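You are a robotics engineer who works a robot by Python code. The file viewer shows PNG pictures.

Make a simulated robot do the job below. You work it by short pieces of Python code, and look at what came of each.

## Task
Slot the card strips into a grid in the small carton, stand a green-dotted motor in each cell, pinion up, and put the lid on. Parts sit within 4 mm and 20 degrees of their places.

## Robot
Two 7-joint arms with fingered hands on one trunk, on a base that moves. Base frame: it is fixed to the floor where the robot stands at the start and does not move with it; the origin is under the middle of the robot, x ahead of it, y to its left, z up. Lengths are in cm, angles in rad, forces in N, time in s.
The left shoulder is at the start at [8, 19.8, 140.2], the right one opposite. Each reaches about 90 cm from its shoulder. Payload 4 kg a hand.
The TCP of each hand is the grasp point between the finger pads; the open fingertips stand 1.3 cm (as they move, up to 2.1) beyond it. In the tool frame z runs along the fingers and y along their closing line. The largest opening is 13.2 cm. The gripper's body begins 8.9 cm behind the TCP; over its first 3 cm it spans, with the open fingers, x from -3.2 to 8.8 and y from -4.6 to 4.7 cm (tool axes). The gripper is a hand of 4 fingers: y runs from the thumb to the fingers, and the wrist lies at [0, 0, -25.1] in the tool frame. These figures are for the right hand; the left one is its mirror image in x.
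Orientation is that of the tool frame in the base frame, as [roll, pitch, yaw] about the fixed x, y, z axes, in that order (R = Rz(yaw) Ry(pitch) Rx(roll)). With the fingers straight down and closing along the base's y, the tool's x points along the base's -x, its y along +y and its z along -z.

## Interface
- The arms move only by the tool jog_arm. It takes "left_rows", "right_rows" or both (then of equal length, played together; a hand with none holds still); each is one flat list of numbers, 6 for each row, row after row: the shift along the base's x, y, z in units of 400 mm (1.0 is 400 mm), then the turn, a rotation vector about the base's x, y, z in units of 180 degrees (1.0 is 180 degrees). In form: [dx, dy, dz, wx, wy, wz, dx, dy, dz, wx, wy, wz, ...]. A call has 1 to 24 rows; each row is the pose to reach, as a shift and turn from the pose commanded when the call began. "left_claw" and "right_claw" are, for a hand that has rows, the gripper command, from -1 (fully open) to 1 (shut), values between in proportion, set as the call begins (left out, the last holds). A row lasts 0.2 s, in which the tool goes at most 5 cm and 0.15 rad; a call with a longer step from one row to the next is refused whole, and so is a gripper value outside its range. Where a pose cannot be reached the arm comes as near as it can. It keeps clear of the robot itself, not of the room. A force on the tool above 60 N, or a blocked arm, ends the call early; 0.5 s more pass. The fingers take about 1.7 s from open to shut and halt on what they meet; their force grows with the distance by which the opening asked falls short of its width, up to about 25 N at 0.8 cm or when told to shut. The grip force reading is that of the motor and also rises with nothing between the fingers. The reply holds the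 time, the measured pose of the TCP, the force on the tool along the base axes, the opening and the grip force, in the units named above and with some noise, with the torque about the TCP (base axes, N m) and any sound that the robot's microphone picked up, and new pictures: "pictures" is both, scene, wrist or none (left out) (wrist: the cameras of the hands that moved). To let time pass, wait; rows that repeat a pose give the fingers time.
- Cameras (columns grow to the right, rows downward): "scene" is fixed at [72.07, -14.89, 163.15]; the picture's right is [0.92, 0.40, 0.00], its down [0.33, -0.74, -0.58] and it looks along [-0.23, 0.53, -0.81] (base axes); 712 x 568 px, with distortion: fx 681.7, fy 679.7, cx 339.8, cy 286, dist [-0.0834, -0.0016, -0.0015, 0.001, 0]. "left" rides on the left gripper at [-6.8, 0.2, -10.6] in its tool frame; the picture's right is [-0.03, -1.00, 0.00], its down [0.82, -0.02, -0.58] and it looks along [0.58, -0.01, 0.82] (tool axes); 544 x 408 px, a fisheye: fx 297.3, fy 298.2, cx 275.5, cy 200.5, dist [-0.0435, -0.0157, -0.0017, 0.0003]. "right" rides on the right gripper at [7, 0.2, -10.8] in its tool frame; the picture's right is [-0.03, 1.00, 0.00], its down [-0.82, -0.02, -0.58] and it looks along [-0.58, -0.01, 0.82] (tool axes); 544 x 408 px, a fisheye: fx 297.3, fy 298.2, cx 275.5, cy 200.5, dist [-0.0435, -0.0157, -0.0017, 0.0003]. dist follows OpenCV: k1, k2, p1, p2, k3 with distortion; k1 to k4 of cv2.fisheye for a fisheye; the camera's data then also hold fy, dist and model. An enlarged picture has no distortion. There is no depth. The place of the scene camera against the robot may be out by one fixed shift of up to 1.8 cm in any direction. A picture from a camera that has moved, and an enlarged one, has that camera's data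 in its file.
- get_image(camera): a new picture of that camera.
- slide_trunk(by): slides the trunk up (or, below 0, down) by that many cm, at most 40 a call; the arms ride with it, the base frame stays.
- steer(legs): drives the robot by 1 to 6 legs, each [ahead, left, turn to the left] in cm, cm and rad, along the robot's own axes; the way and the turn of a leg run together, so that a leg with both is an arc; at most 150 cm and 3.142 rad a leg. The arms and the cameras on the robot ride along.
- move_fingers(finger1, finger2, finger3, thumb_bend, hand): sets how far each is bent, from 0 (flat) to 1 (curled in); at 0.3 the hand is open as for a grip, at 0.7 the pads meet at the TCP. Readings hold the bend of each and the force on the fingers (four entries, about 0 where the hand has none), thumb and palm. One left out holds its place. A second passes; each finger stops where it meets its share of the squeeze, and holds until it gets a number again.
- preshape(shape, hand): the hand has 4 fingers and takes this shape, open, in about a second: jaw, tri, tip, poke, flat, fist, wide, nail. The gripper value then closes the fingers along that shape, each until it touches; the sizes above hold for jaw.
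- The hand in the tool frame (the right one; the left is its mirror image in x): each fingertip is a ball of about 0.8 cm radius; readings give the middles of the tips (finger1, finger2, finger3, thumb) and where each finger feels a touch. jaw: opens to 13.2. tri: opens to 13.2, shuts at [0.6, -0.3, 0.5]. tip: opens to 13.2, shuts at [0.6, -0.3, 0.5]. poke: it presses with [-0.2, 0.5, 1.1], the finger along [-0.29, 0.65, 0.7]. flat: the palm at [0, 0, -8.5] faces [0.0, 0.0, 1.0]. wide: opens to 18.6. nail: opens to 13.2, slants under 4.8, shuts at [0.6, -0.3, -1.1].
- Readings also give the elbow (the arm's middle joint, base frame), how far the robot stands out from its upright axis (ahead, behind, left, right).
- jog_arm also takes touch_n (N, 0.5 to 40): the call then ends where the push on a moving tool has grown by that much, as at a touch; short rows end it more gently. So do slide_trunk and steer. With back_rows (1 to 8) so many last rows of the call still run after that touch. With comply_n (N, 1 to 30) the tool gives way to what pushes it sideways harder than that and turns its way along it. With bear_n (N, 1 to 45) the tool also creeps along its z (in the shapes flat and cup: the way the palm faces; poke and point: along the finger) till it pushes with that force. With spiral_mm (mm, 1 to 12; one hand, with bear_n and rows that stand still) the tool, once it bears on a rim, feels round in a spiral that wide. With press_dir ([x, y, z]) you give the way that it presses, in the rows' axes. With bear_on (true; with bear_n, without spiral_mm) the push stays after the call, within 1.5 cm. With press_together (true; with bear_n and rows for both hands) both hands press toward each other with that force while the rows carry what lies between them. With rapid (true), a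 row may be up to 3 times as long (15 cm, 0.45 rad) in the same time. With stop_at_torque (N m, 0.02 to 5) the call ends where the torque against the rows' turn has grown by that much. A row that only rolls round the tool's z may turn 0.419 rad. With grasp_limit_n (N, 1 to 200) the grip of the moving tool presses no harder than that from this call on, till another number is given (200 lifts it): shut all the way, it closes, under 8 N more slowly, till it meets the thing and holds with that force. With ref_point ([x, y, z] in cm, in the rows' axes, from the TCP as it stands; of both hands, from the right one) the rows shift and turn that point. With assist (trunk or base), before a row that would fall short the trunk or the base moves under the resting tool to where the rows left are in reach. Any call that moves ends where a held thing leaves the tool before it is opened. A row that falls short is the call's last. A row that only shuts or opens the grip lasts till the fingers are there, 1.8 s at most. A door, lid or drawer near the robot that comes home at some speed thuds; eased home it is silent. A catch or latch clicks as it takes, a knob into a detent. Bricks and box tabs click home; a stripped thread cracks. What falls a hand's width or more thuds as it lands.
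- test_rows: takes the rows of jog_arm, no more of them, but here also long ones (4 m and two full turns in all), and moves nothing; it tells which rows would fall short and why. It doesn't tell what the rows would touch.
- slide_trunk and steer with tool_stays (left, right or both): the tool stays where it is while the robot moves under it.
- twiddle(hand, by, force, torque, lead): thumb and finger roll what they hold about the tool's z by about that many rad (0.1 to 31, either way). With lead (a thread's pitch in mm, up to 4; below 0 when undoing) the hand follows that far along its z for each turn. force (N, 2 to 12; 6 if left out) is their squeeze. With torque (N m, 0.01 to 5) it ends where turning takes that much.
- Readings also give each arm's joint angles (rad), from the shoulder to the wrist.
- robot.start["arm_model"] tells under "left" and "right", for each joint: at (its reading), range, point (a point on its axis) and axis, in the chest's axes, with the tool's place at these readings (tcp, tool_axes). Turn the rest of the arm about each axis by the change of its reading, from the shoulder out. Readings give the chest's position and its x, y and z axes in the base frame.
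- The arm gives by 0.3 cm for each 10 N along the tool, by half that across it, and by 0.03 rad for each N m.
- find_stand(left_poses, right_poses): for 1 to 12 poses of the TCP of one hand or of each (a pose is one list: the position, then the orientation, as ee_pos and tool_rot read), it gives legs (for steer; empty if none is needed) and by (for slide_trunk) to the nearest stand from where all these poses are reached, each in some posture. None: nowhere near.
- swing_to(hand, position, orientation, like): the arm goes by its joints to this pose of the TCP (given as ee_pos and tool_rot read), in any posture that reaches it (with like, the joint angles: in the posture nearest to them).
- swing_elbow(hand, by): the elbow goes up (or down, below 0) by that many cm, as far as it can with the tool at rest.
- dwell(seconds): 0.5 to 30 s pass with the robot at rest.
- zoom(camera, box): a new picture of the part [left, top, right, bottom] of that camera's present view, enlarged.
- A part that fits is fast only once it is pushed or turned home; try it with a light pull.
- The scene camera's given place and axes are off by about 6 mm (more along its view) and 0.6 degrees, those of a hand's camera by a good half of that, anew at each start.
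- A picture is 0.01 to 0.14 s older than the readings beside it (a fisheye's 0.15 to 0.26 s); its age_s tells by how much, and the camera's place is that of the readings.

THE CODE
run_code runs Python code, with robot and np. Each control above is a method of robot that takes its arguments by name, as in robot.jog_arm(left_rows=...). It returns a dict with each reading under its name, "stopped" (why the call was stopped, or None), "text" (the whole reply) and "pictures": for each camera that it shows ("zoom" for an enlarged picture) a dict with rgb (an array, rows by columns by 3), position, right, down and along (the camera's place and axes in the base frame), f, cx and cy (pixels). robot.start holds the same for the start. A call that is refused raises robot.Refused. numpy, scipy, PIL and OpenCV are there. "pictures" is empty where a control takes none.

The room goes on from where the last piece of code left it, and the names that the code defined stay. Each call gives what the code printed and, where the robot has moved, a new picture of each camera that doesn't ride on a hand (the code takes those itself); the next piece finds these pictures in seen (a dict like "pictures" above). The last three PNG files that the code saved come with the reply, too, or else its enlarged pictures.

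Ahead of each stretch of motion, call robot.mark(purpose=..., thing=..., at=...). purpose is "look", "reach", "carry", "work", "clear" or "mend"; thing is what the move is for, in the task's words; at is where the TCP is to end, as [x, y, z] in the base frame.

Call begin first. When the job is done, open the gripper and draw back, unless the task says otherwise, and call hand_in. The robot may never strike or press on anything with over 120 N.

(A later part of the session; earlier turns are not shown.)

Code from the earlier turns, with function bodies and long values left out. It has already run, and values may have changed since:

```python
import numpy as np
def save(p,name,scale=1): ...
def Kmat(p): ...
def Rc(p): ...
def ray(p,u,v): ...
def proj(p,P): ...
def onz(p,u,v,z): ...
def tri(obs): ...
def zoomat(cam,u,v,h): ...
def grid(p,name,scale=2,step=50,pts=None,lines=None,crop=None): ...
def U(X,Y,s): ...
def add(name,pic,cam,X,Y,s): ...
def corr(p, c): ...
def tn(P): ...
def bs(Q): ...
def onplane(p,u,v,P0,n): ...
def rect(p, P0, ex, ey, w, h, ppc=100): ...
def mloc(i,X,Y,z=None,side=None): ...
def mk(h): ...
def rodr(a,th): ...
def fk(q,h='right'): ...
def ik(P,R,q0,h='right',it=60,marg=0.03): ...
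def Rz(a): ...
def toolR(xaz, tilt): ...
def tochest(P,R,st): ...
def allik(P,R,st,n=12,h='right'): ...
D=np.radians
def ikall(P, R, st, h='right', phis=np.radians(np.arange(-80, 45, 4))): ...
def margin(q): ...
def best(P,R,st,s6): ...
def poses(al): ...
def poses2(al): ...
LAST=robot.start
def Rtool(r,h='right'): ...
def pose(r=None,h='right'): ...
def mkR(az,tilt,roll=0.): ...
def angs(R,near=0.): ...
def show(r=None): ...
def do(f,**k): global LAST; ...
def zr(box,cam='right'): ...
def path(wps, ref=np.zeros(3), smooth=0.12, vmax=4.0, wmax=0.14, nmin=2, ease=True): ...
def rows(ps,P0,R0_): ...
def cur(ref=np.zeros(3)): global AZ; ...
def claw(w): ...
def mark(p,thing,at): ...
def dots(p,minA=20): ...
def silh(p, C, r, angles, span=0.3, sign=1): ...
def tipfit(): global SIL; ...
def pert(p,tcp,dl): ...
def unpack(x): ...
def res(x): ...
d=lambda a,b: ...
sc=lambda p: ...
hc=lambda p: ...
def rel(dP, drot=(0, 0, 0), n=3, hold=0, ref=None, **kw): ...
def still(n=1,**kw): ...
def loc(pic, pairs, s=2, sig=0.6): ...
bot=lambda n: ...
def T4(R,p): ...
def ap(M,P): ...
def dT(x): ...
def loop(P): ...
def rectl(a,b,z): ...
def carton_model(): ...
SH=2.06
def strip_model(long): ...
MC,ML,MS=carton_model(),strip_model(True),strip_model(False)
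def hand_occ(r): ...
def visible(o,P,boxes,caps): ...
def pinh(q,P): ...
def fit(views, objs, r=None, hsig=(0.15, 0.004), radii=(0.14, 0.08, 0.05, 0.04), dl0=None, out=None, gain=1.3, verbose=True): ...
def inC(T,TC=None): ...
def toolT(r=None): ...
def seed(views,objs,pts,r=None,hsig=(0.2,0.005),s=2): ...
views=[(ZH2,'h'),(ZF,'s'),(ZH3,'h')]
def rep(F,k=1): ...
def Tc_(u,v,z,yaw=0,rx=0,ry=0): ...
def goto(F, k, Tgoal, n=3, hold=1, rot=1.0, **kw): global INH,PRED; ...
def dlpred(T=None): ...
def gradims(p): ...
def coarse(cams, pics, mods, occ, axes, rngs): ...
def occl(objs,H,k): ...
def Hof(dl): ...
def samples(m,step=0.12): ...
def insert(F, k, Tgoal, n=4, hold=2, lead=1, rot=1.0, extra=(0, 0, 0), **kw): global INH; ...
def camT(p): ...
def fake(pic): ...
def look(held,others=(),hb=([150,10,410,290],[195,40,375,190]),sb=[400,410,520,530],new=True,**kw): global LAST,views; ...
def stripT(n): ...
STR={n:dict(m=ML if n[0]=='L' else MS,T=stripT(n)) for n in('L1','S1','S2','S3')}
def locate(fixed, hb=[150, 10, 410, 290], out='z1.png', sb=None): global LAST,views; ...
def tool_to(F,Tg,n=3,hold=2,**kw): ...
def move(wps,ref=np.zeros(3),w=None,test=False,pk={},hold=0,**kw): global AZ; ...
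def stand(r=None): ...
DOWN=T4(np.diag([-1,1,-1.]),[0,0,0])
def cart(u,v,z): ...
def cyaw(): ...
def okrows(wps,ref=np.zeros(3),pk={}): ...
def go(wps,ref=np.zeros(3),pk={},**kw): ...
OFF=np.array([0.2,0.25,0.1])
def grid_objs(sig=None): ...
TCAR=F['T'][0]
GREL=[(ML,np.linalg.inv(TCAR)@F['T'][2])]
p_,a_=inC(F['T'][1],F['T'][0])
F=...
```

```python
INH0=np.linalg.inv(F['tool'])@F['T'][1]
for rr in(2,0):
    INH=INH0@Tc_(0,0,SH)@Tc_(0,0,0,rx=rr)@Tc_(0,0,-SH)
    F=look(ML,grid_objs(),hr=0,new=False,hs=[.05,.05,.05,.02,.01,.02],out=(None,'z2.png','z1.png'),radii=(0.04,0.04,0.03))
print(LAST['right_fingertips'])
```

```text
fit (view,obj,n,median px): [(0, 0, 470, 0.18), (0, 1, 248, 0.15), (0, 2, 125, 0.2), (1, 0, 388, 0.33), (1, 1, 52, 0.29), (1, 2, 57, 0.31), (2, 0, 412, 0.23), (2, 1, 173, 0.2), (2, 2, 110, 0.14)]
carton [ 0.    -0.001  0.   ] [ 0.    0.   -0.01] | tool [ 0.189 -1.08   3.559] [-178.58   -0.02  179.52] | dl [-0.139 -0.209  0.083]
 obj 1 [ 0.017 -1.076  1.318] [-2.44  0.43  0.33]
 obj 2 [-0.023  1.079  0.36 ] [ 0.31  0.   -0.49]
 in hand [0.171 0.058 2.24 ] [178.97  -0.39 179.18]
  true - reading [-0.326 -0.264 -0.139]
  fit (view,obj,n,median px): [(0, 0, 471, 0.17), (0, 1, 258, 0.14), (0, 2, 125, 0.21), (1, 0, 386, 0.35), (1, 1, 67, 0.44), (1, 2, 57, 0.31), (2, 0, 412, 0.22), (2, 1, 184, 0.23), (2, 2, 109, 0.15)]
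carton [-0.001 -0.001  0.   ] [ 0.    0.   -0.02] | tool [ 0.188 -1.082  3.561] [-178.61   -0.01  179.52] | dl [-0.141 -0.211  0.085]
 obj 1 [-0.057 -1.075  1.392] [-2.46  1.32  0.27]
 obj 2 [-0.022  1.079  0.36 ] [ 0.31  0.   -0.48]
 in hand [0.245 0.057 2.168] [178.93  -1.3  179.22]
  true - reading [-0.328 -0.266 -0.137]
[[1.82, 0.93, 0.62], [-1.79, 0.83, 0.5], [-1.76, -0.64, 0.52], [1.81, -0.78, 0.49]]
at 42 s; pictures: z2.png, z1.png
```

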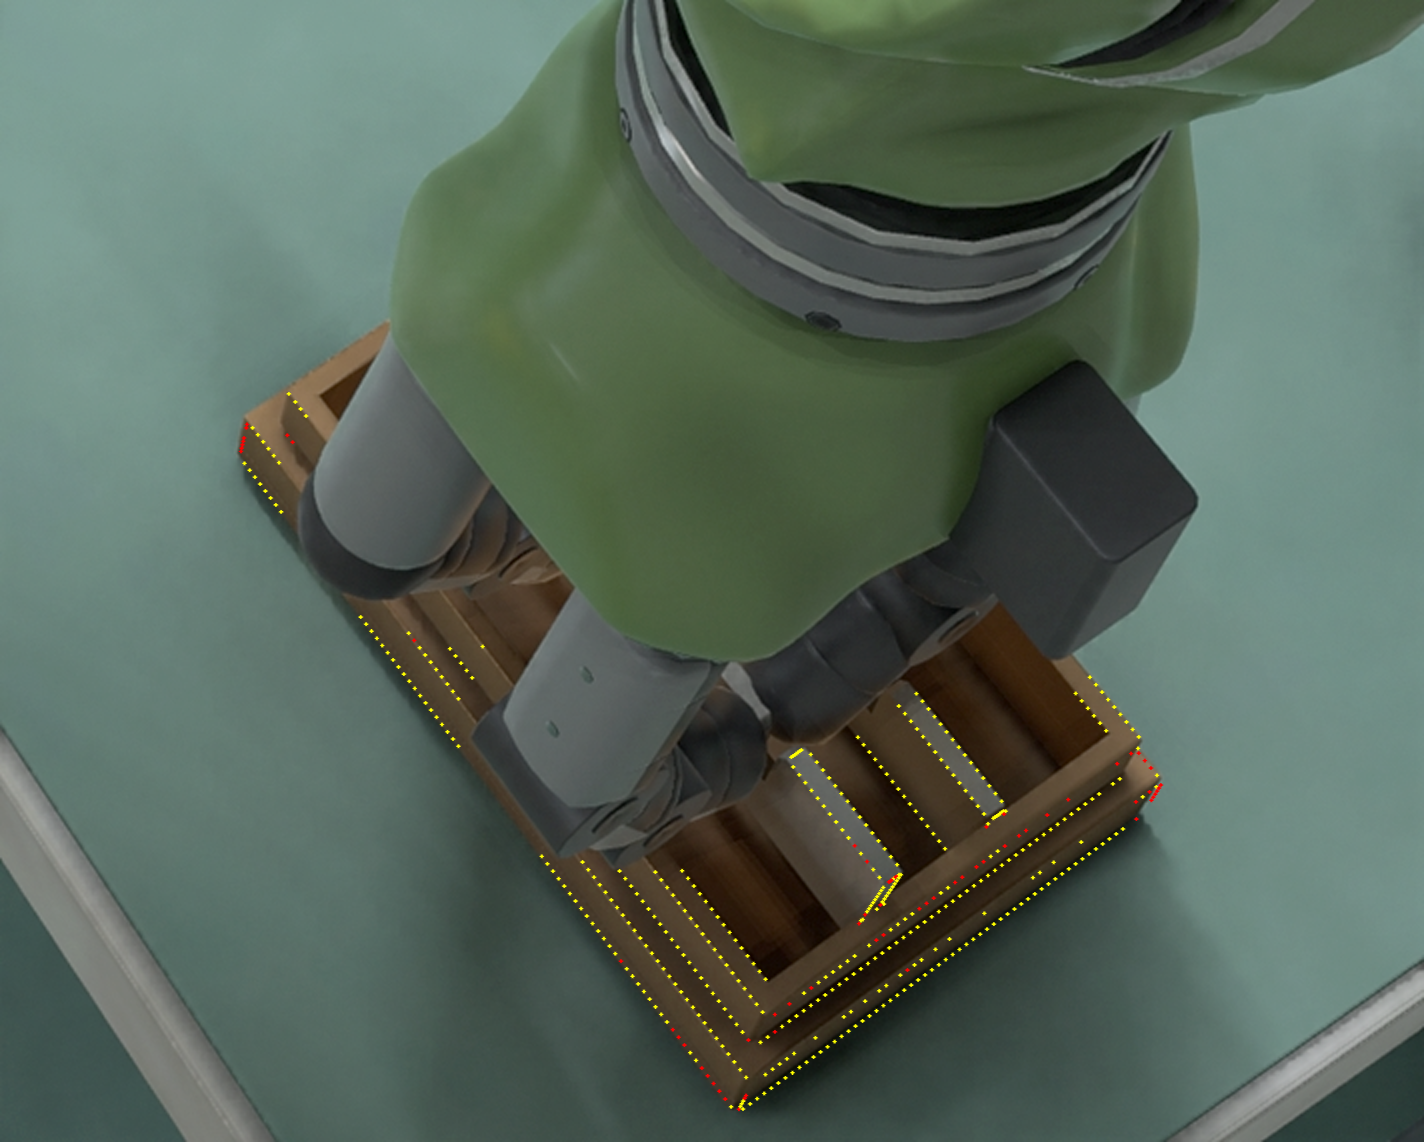

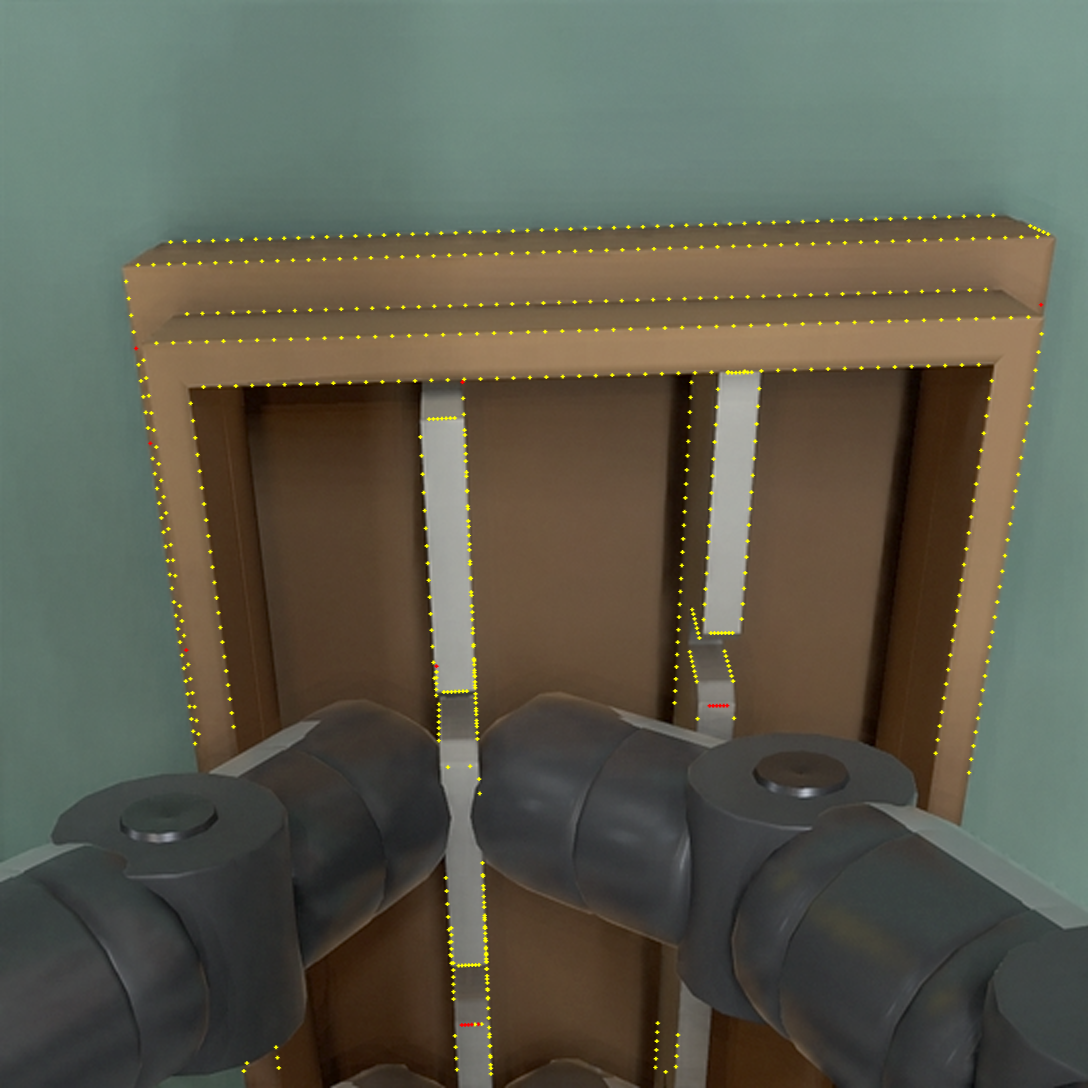

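```python
look1=look
def look(held,others=(),hb=([150,10,410,290],[195,40,375,190]),sb=[400,410,520,530],new=True,**kw):
    global views,TCAR
    if new: views=[(zr(hb[0]),'h'),(zr(sb,'scene'),'s')]+[(zr(b_),'h') for b_ in hb[1:]]
    g=np.arange(-.2,.201,.02);p=views[1][0]
    ob=[dict(m=MC,T=TCAR)]+list(others);s_=coarse([sc(p)],[p],[(MC,TCAR)],[occl(ob,np.eye(4),'s')],TCAR[:3,:2].T,[g,g])
    M=T4(np.eye(3),s_);TCAR=M@TCAR
    if np.linalg.norm(s_)>0.01: print('  carton shifted',tn(s_))
    return look1(held,[dict(o,T=M@o['T']) for o in others],new=False,**kw)
F=look(ML,grid_objs(),hr=0,new=False,hs=[.05,.05,.05,.02,.005,.02],out=None);TCAR=F['T'][0]
p_,a_=inC(F['T'][1],F['T'][0])
r=goto(F,1,Tc_(0,-0.99,1.33,rx=0,ry=a_[1],yaw=0),n=1,hold=3)
F=look(ML,grid_objs(),hr=0.05,hs=[.05,.05,.05,.02,.005,.02],out=(None,'z2.png','z1.png'))
```

```text
carton shifted [-0.08  -0.003  0.   ]
  fit (view,obj,n,median px): [(0, 0, 471, 0.18), (0, 1, 252, 0.14), (0, 2, 127, 0.27), (1, 0, 490, 0.29), (1, 1, 64, 0.15), (1, 2, 66, 0.41), (2, 0, 416, 0.22), (2, 1, 181, 0.21), (2, 2, 111, 0.19)]
carton [ 0.018 -0.001  0.   ] [ 0.    0.   -0.03] | tool [ 0.189 -1.08   3.558] [-178.59   -0.    179.53] | dl [-0.202 -0.21   0.082]
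 obj 1 [ 0.012 -1.076  1.321] [-2.45  0.5   0.33]
 obj 2 [-0.041  1.079  0.36 ] [ 0.31  0.   -0.47]
 in hand [0.176 0.058 2.236] [178.96  -0.47 179.19]
  true - reading [-0.389 -0.265 -0.14 ]
t=42.4 stop None | P [51.67 54.82 83.56] ang [-179.1    0.2   -0.8] F [-0.1 -0.9 -0.5] w 0.03 ff [1.2, 1.6, 1.6, 0.0, 1.1, 0.0] q [0.93 0.08 0.6  1.23 2.22 2.44 1.18]
  carton shifted [-0.02  -0.001  0.   ]
  fit (view,obj,n,median px): [(0, 0, 472, 0.17), (0, 1, 248, 0.2), (0, 2, 125, 0.22), (1, 0, 468, 0.26), (1, 1, 79, 0.29), (1, 2, 71, 0.41), (2, 0, 412, 0.23), (2, 1, 172, 0.16), (2, 2, 115, 0.21)]
carton [0.021 0.002 0.   ] [0.   0.   0.01] | tool [ 0.165 -1.022  3.517] [179.05  -0.02 179.08] | dl [-0.096 -0.263 -0.035]
 obj 1 [ 0.008 -0.941  1.246] [-0.05  0.17 -0.16]
 obj 2 [-0.044  1.076  0.36 ] [ 0.31  0.   -0.51]
 in hand [0.158 0.041 2.272] [179.    -0.17 179.24]
  true - reading [-0.269 -0.205 -0.101]
at 42 s; pictures: scene, z2.png, z1.png
```

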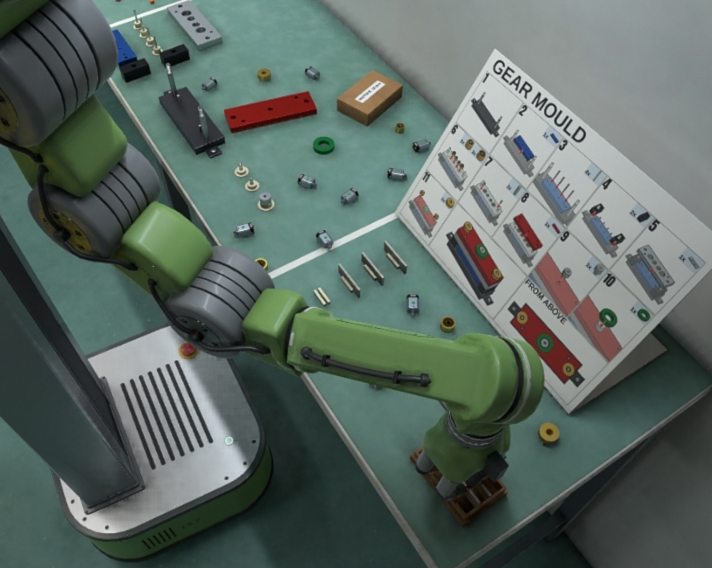

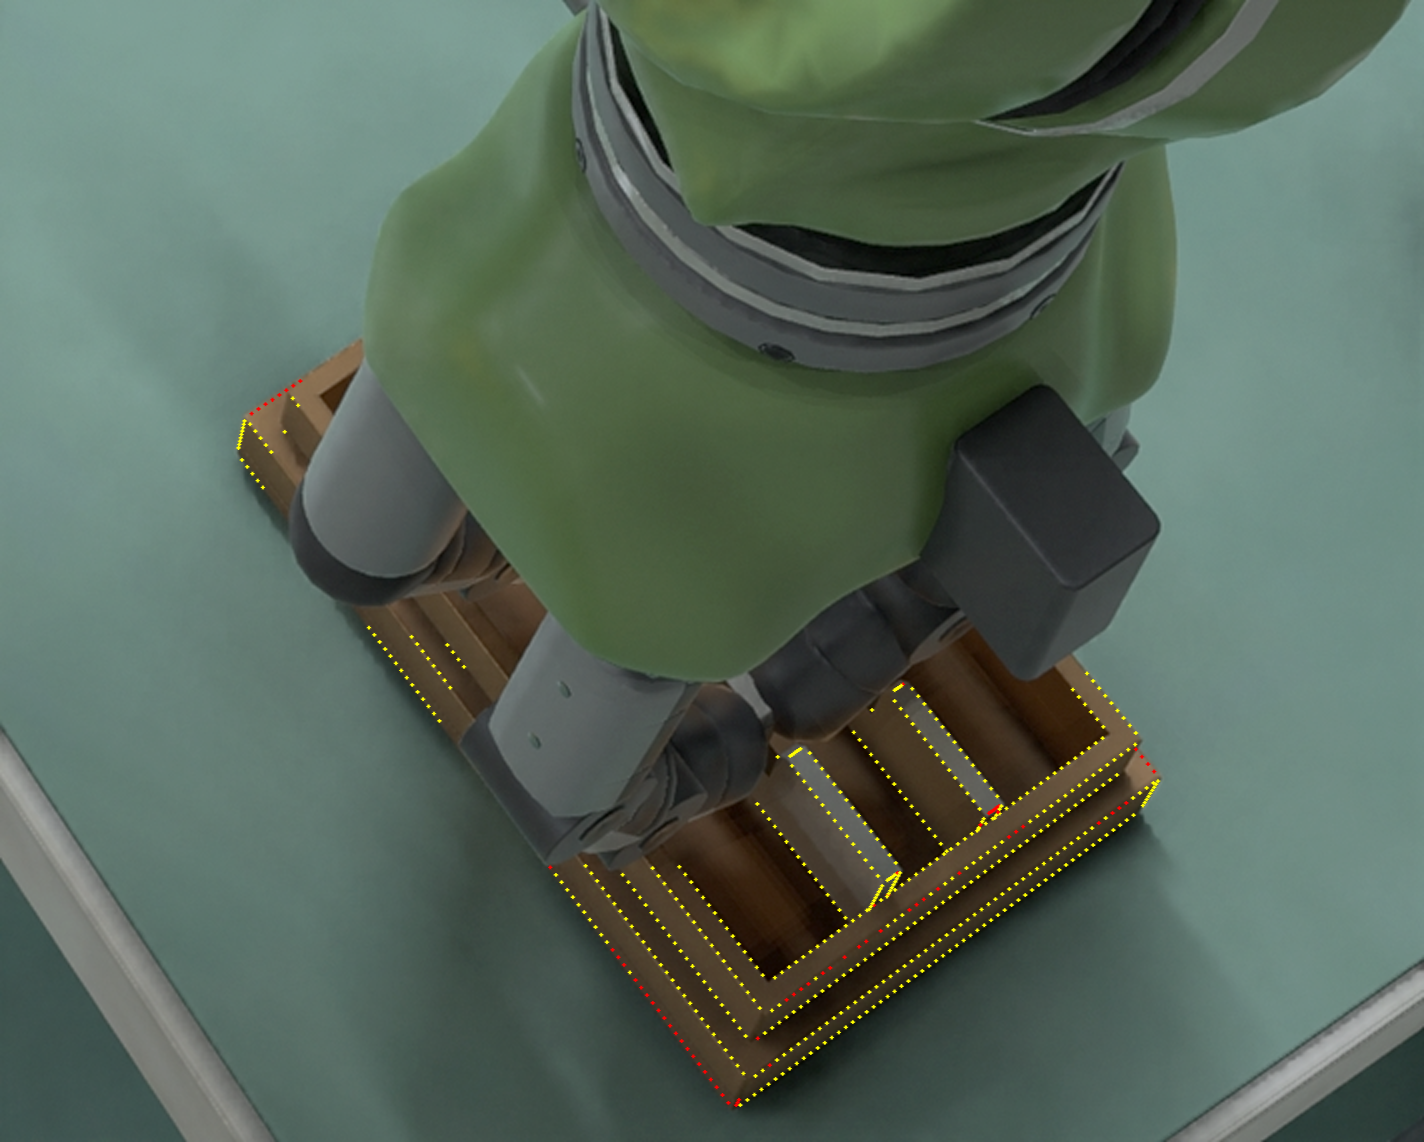

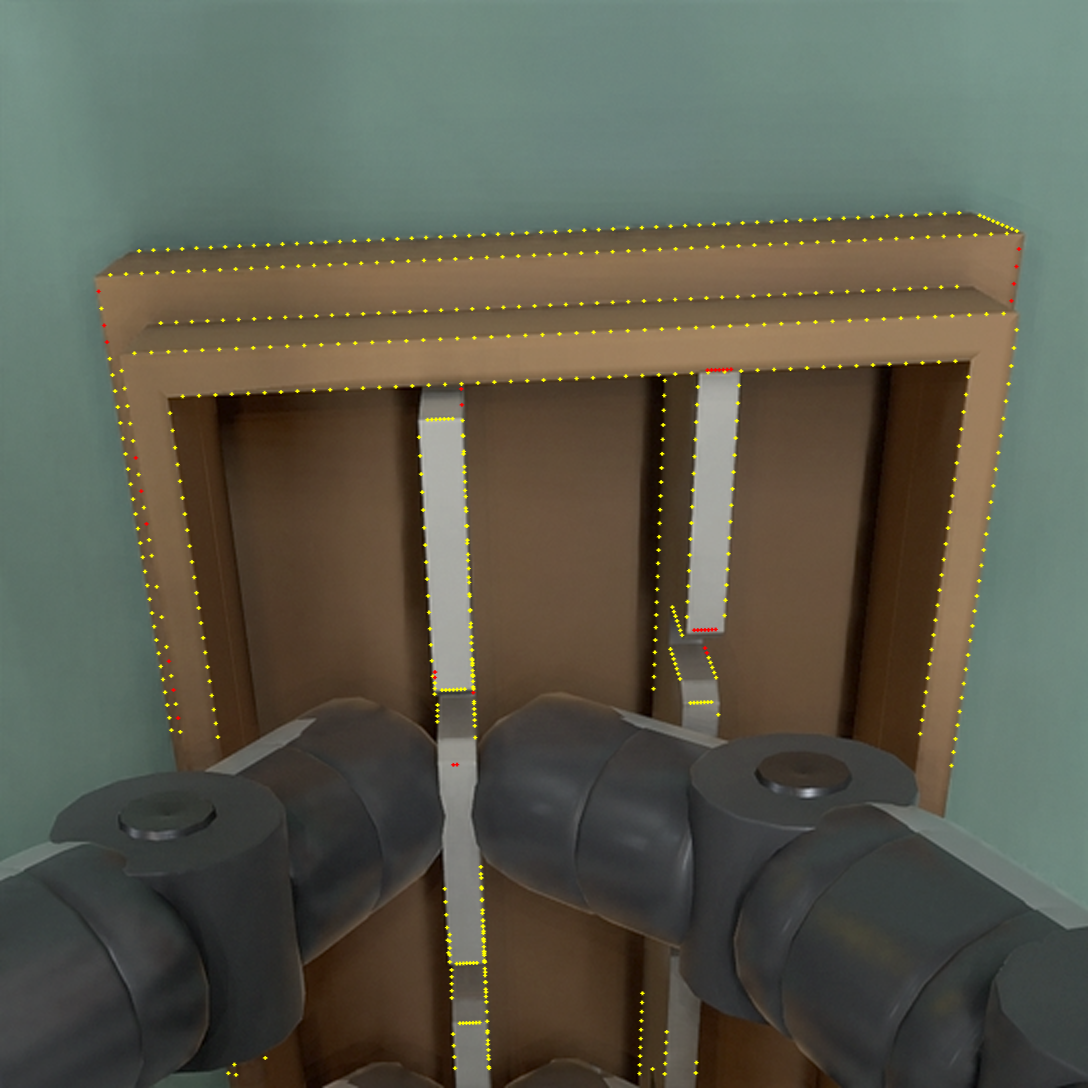

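```python
TCAR=F['T'][0];GREL=[(ML,Tc_(-0.025,1.075,0.36,yaw=-0.5))]
r=rel([0,-0.06,0],n=1,hold=1,pictures='none')
r=still(3,right_claw=claw(0.56),pictures='none');print(r['right_fingertips'])
GREL.append((ML,Tc_(0,-0.98,0.36)))
F=look(None,grid_objs([.05,.1,.03,.05,.003,.02]),radii=(0.12,0.06,0.04,0.04))
```

```text
t=42.9 stop None | P [51.65 54.73 83.61] ang [-179.2    0.1   -0.8] F [ 0.3  0.1 -0.7] w 0.03 ff [1.2, 1.7, 1.6, 0.1, 1.1, 0.0] q [0.93 0.08 0.6  1.22 2.22 2.44 1.18]
t=44.4 stop None | P [51.65 54.73 83.6 ] ang [-179.2    0.1   -0.8] F [-0.2 -0.2 -0.3] w 0.41 ff [0.1, 0.0, 0.1, 0.1, 0.1, 0.0] q [0.93 0.08 0.6  1.22 2.22 2.44 1.18]
[[1.77, 1.08, 0.6], [-1.73, 1.11, 0.63], [-1.85, -1.13, 0.55], [1.93, -1.1, 0.46]]
  carton shifted [0.04  0.001 0.   ]
  fit (view,obj,n,median px): [(0, 0, 494, 0.16), (0, 1, 116, 0.18), (0, 2, 317, 0.16), (1, 0, 443, 0.19), (1, 1, 68, 0.32), (1, 2, 87, 0.18), (2, 0, 418, 0.23), (2, 1, 116, 0.14), (2, 2, 218, 0.17)]
carton [0.001 0.001 0.   ] [ 0.    0.   -0.04] | tool [ 0.195 -1.09   3.553] [178.95   0.02 179.  ] | dl [-0.069 -0.163  0.095]
 obj 1 [-0.023  1.081  0.355] [ 0.37 -0.   -0.48]
 obj 2 [ 0.021 -1.013  0.374] [-0.18  0.08  0.12]
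  true - reading [-0.181 -0.187 -0.105]
at 44 s; pictures: scene, z1.png, z2.png
```

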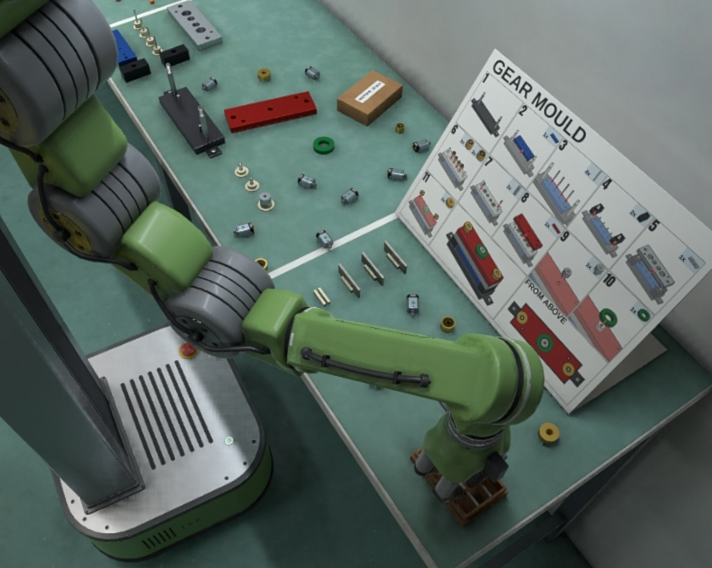

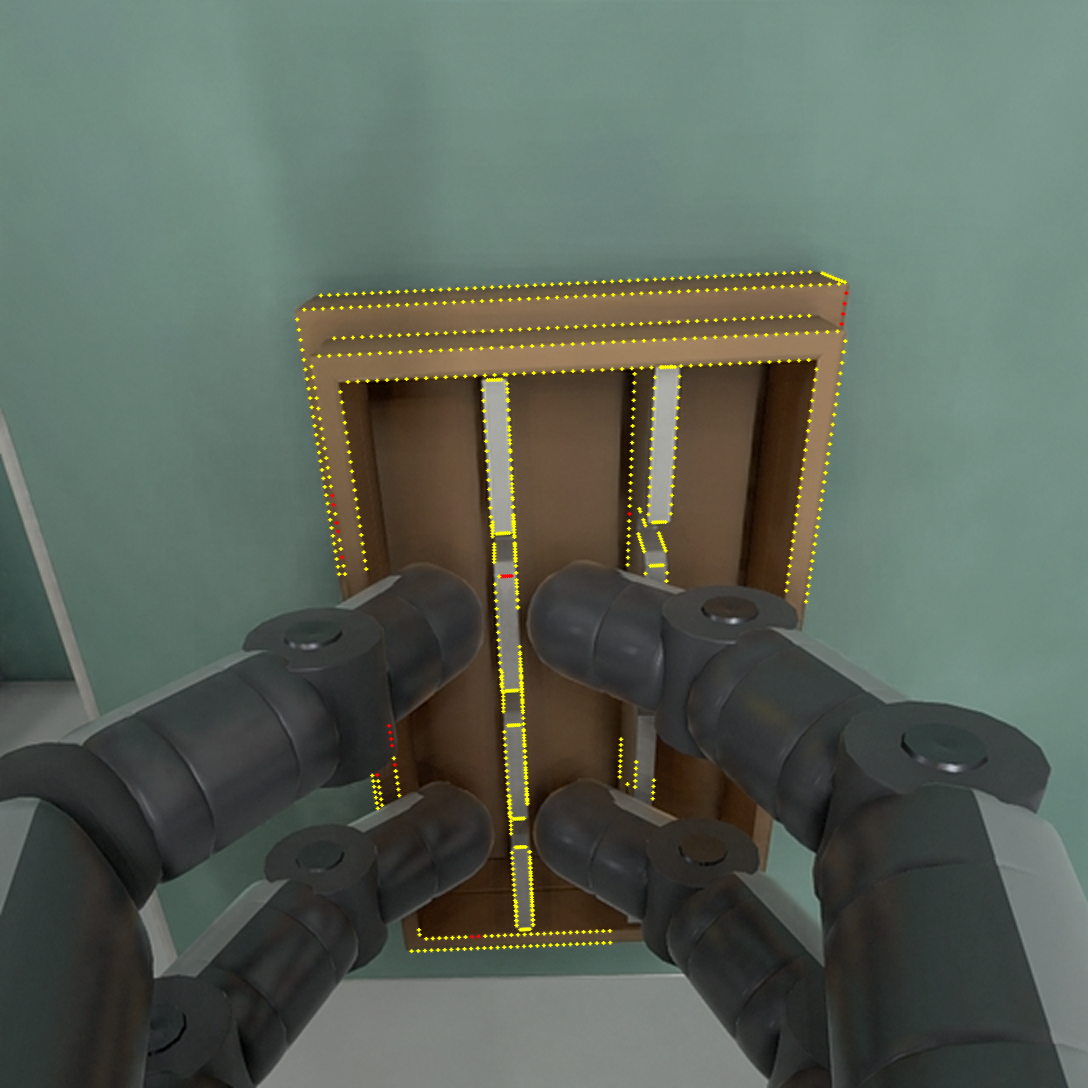

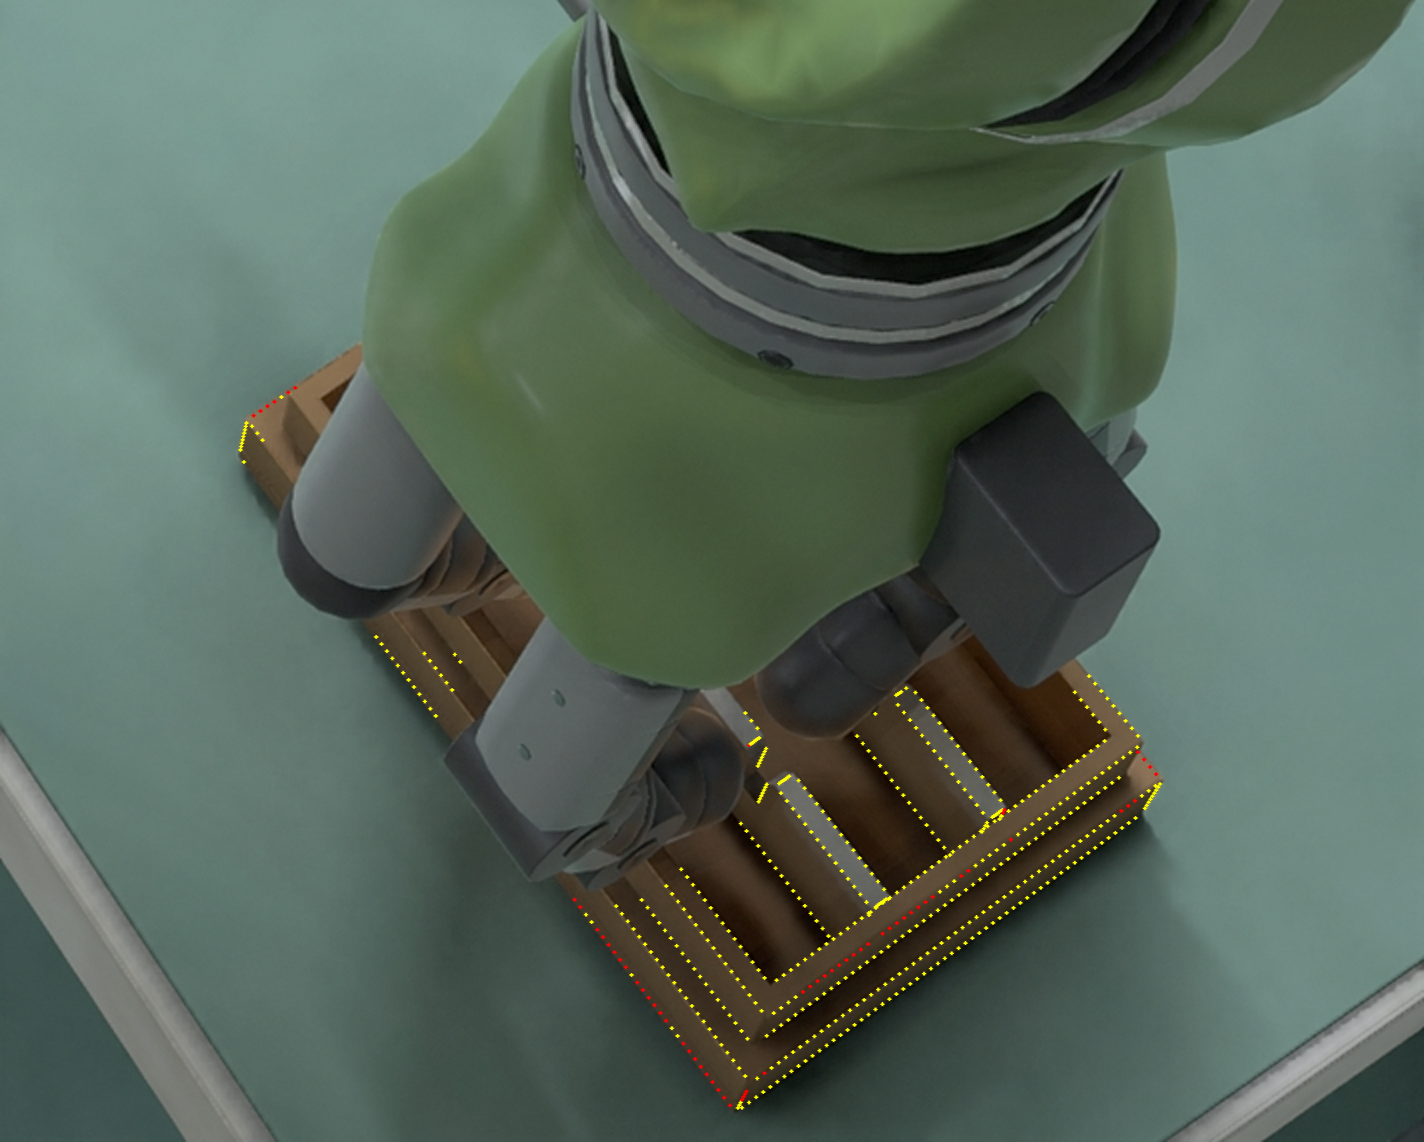

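```python
TCAR=F['T'][0];GREL=[(ML,np.linalg.inv(TCAR)@T) for T in F['T'][1:]]
def fetch(n,others):
    global INH,F
    c=cur();s=tn(STR[n]['T'][:3,3]);mark('reach','short card strip',[s[0],s[1],82.3])
    go([[c[0],c[1],86,c[3],0],[c[0]-3,c[1]+1.5,87,c[3]+(D(-180)-c[3])*0.1,0],[s[0]+4,s[1],87,D(-180),0],[s[0]+0.15,s[1]+0.15,84.4,D(-180),0]],pk=dict(smooth=0.04,vmax=3.5),hold=2)
    F=locate([STR[k] for k in [n]+others],out=None)
    tool_to(F,STR[n]['T']@Tc_(0,0.0,2.3)@DOWN,n=3,hold=2,right_claw=claw(1.4))
    F=locate([STR[k] for k in [n]+others],out='z2.png');p_,a_=inC(F['tool'],F['T'][0])
    if 2.1<p_[2]<2.46 and abs(p_[1])<0.2:
        r=still(1,right_claw=1.0,grasp_limit_n=5,pictures='none');print(r['right_fingertips'],r.get('right_touch'))
        INH=np.linalg.inv(F['tool'])@STR[n]['T'];INH=T4(INH[:3,:3],INH[:3,3]*[1,0,1]+[0,0.05,-0.1]);print('in hand',INH[:3,3])
    grid(zr([150,10,410,290]),'z1.png',2)
fetch('S1',['S2','S3'])
```

```text
t=48.1 stop None | P [19.09 60.58 84.27] ang [-179.8    0.1   -0.1] F [ 0.3 -0.3  0.1] w 0.39 ff [0.1, 0.0, 0.0, 0.0, 0.0, 0.0] q [ 0.09 -0.37  0.63  1.79  1.89  2.82  1.71]
  fit (view,obj,n,median px): [(0, 0, 193, 0.35), (0, 1, 93, 0.26), (0, 2, 137, 0.16)]
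  tool [0.341 0.183 4.428] [-179.61   -0.02 -179.78] dl [ 0.098 -0.139  0.198] sd [0.009 0.008 0.016] true - reading [-0.137 -0.3    0.1  ]
t=49.2 stop None | P [18.54 60.32 82.16] ang [-179.8    0.1   -0.2] F [-0.7 -1.2 -0.8] w 1.18 ff [0.0, 0.0, 0.0, 0.0, 0.0, 0.0] q [ 0.08 -0.31  0.47  1.86  1.99  2.7   1.83]
  fit (view,obj,n,median px): [(0, 0, 230, 0.36), (0, 1, 59, 0.22), (0, 2, 38, 0.38)]
  tool [-0.114  0.013  2.203] [ 179.73   -0.05 -179.6 ] dl [ 0.123 -0.13   0.055] sd [0.006 0.005 0.02 ] true - reading [-0.037 -0.202 -0.015]
t=50.1 stop None | P [18.55 60.3  82.16] ang [-179.8    0.1   -0.1] F [ 0.1 -0.5 -0.1] w 0.01 ff [4.4, 4.5, 4.5, 0.0, 4.2, 0.1] q [ 0.08 -0.31  0.47  1.86  1.99  2.7   1.83]
[[1.77, 0.84, 0.46], [-1.82, 0.79, 0.59], [-1.75, -0.66, 0.5], [1.93, -0.65, 0.5]] [[1.79, 0.09, 0.54], [-1.8, 0.16, 0.43], [-1.87, -0.13, 0.46], [1.86, -0.11, 0.49]]
in hand [-0.116  0.05   2.103]
at 50 s; pictures: scene, z2.png, z1.png
```

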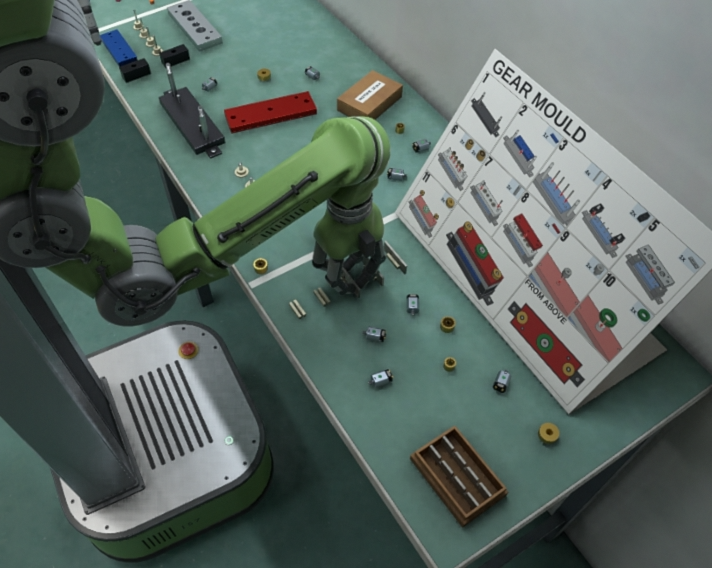

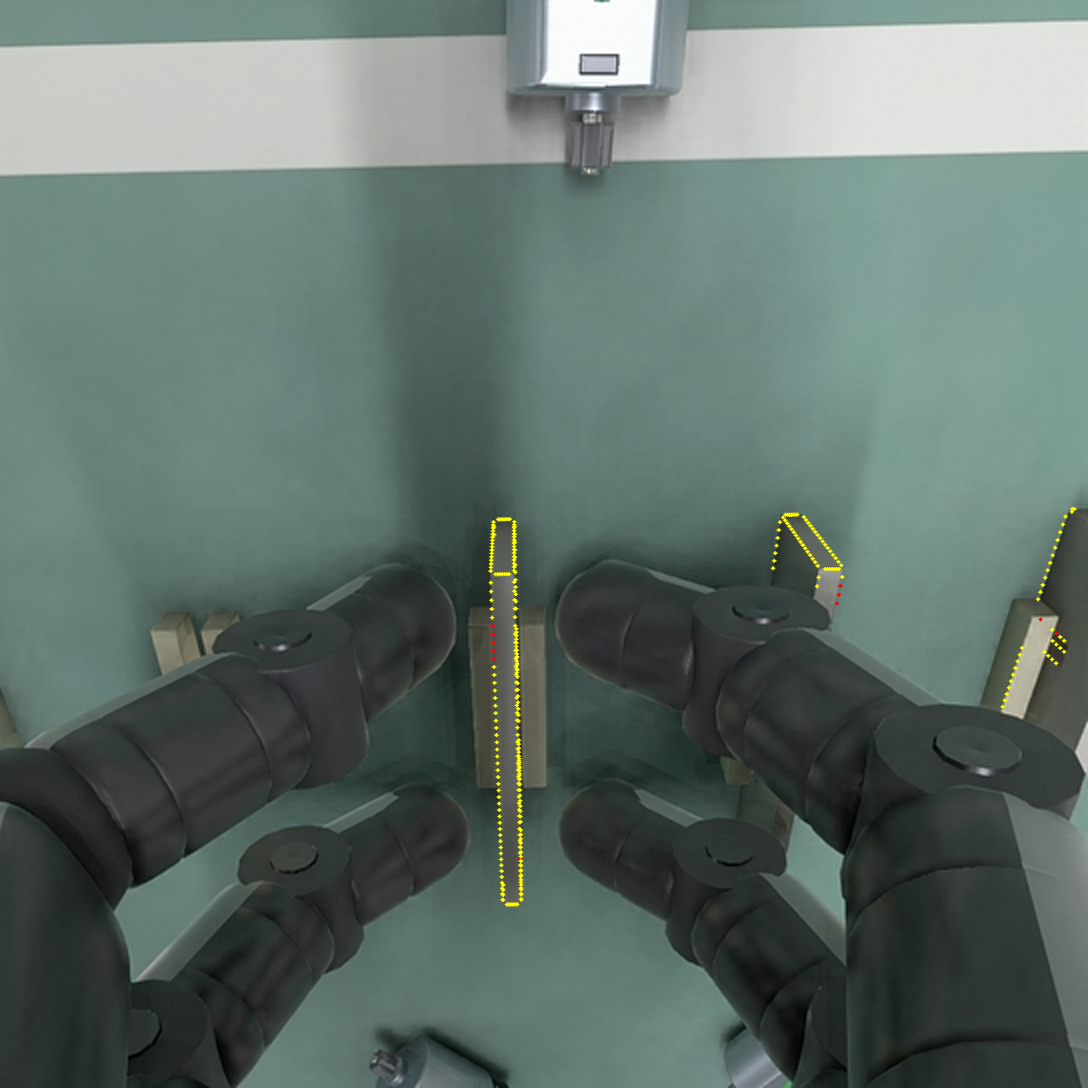

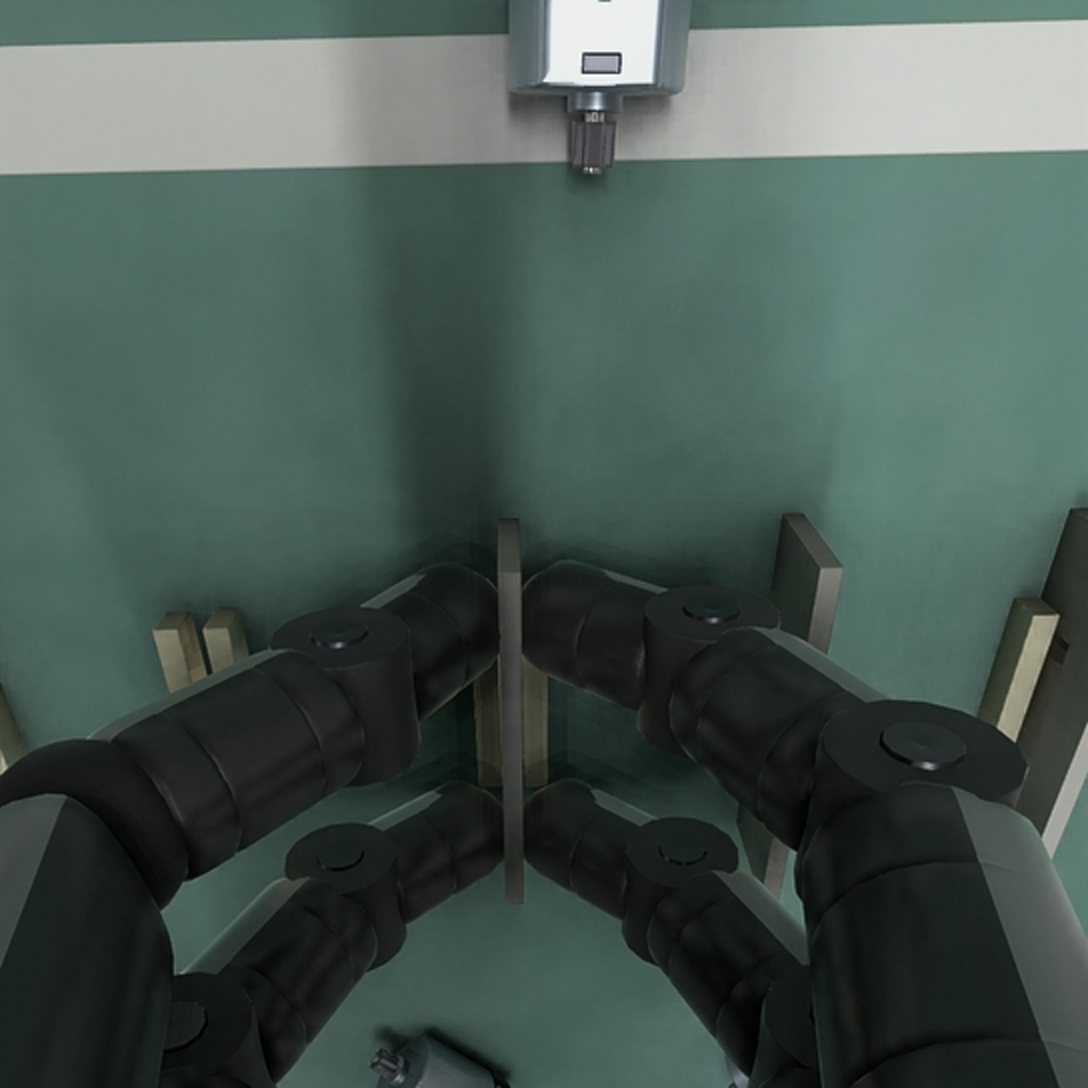

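```python
def bring(u):
    global F,TCAR
    c=cur();tg=cart(u,-INH[0,3]*-1+0.03,2.9+INH[2,3])+OFF;az=D(-90)+cyaw();mark('carry','short card strip',tg)
    go([[c[0],c[1],85.0,c[3],0],[c[0]+3,c[1]-0.5,87,c[3]+0.1*(az-c[3]),0],[tg[0]-3,tg[1]+0.7,86.8,az-0.05*(az-c[3]),0],[*tg,az,0]],pk=dict(smooth=0.04,vmax=3.3),hold=3)
    F=look(MS,grid_objs(),hr=0.2,hs=[.05,.05,.05,.02,.005,.02],hb=HB2,out=('z1.png','z2.png','z3.png'));TCAR=F['T'][0]
HB2=([130,40,430,320],[205,95,345,235])
bring(0)
```

```text
t=54.5 stop None | P [51.53 55.65 85.28] ang [-88.5   0.1  -0.1] F [ 0.6 -0.1  0.5] w 0.02 ff [4.3, 4.4, 4.4, 0.1, 4.2, 0.0] q [ 0.9  -0.03  0.94  0.94  2.27  2.35 -0.31]
  fit (view,obj,n,median px): [(0, 0, 510, 0.31), (0, 1, 171, 0.2), (0, 2, 60, 0.22), (0, 3, 69, 0.21), (1, 0, 549, 0.25), (1, 1, 86, 0.17), (1, 2, 32, 0.35), (1, 3, 45, 0.23), (2, 0, 230, 0.5), (2, 1, 145, 0.29), (2, 2, 60, 0.6), (2, 3, 34, 0.48)]
carton [ 0.    -0.002  0.   ] [0.   0.   0.05] | tool [ 0.173 -0.252  5.113] [-179.66    0.15  -90.54] | dl [-0.151  0.073  0.127]
 obj 1 [ 0.148 -0.181  3.169] [-0.19 -0.31 89.24]
 obj 2 [-0.022  1.083  0.355] [ 0.37 -0.   -0.53]
 obj 3 [ 0.02  -1.012  0.374] [-0.18  0.08  0.07]
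 in hand [-0.065  0.037  1.944] [-179.85    0.15 -179.78]
  true - reading [-0.103 -0.269 -0.225]
at 55 s; pictures: scene, z1.png, z2.png, z3.png
```

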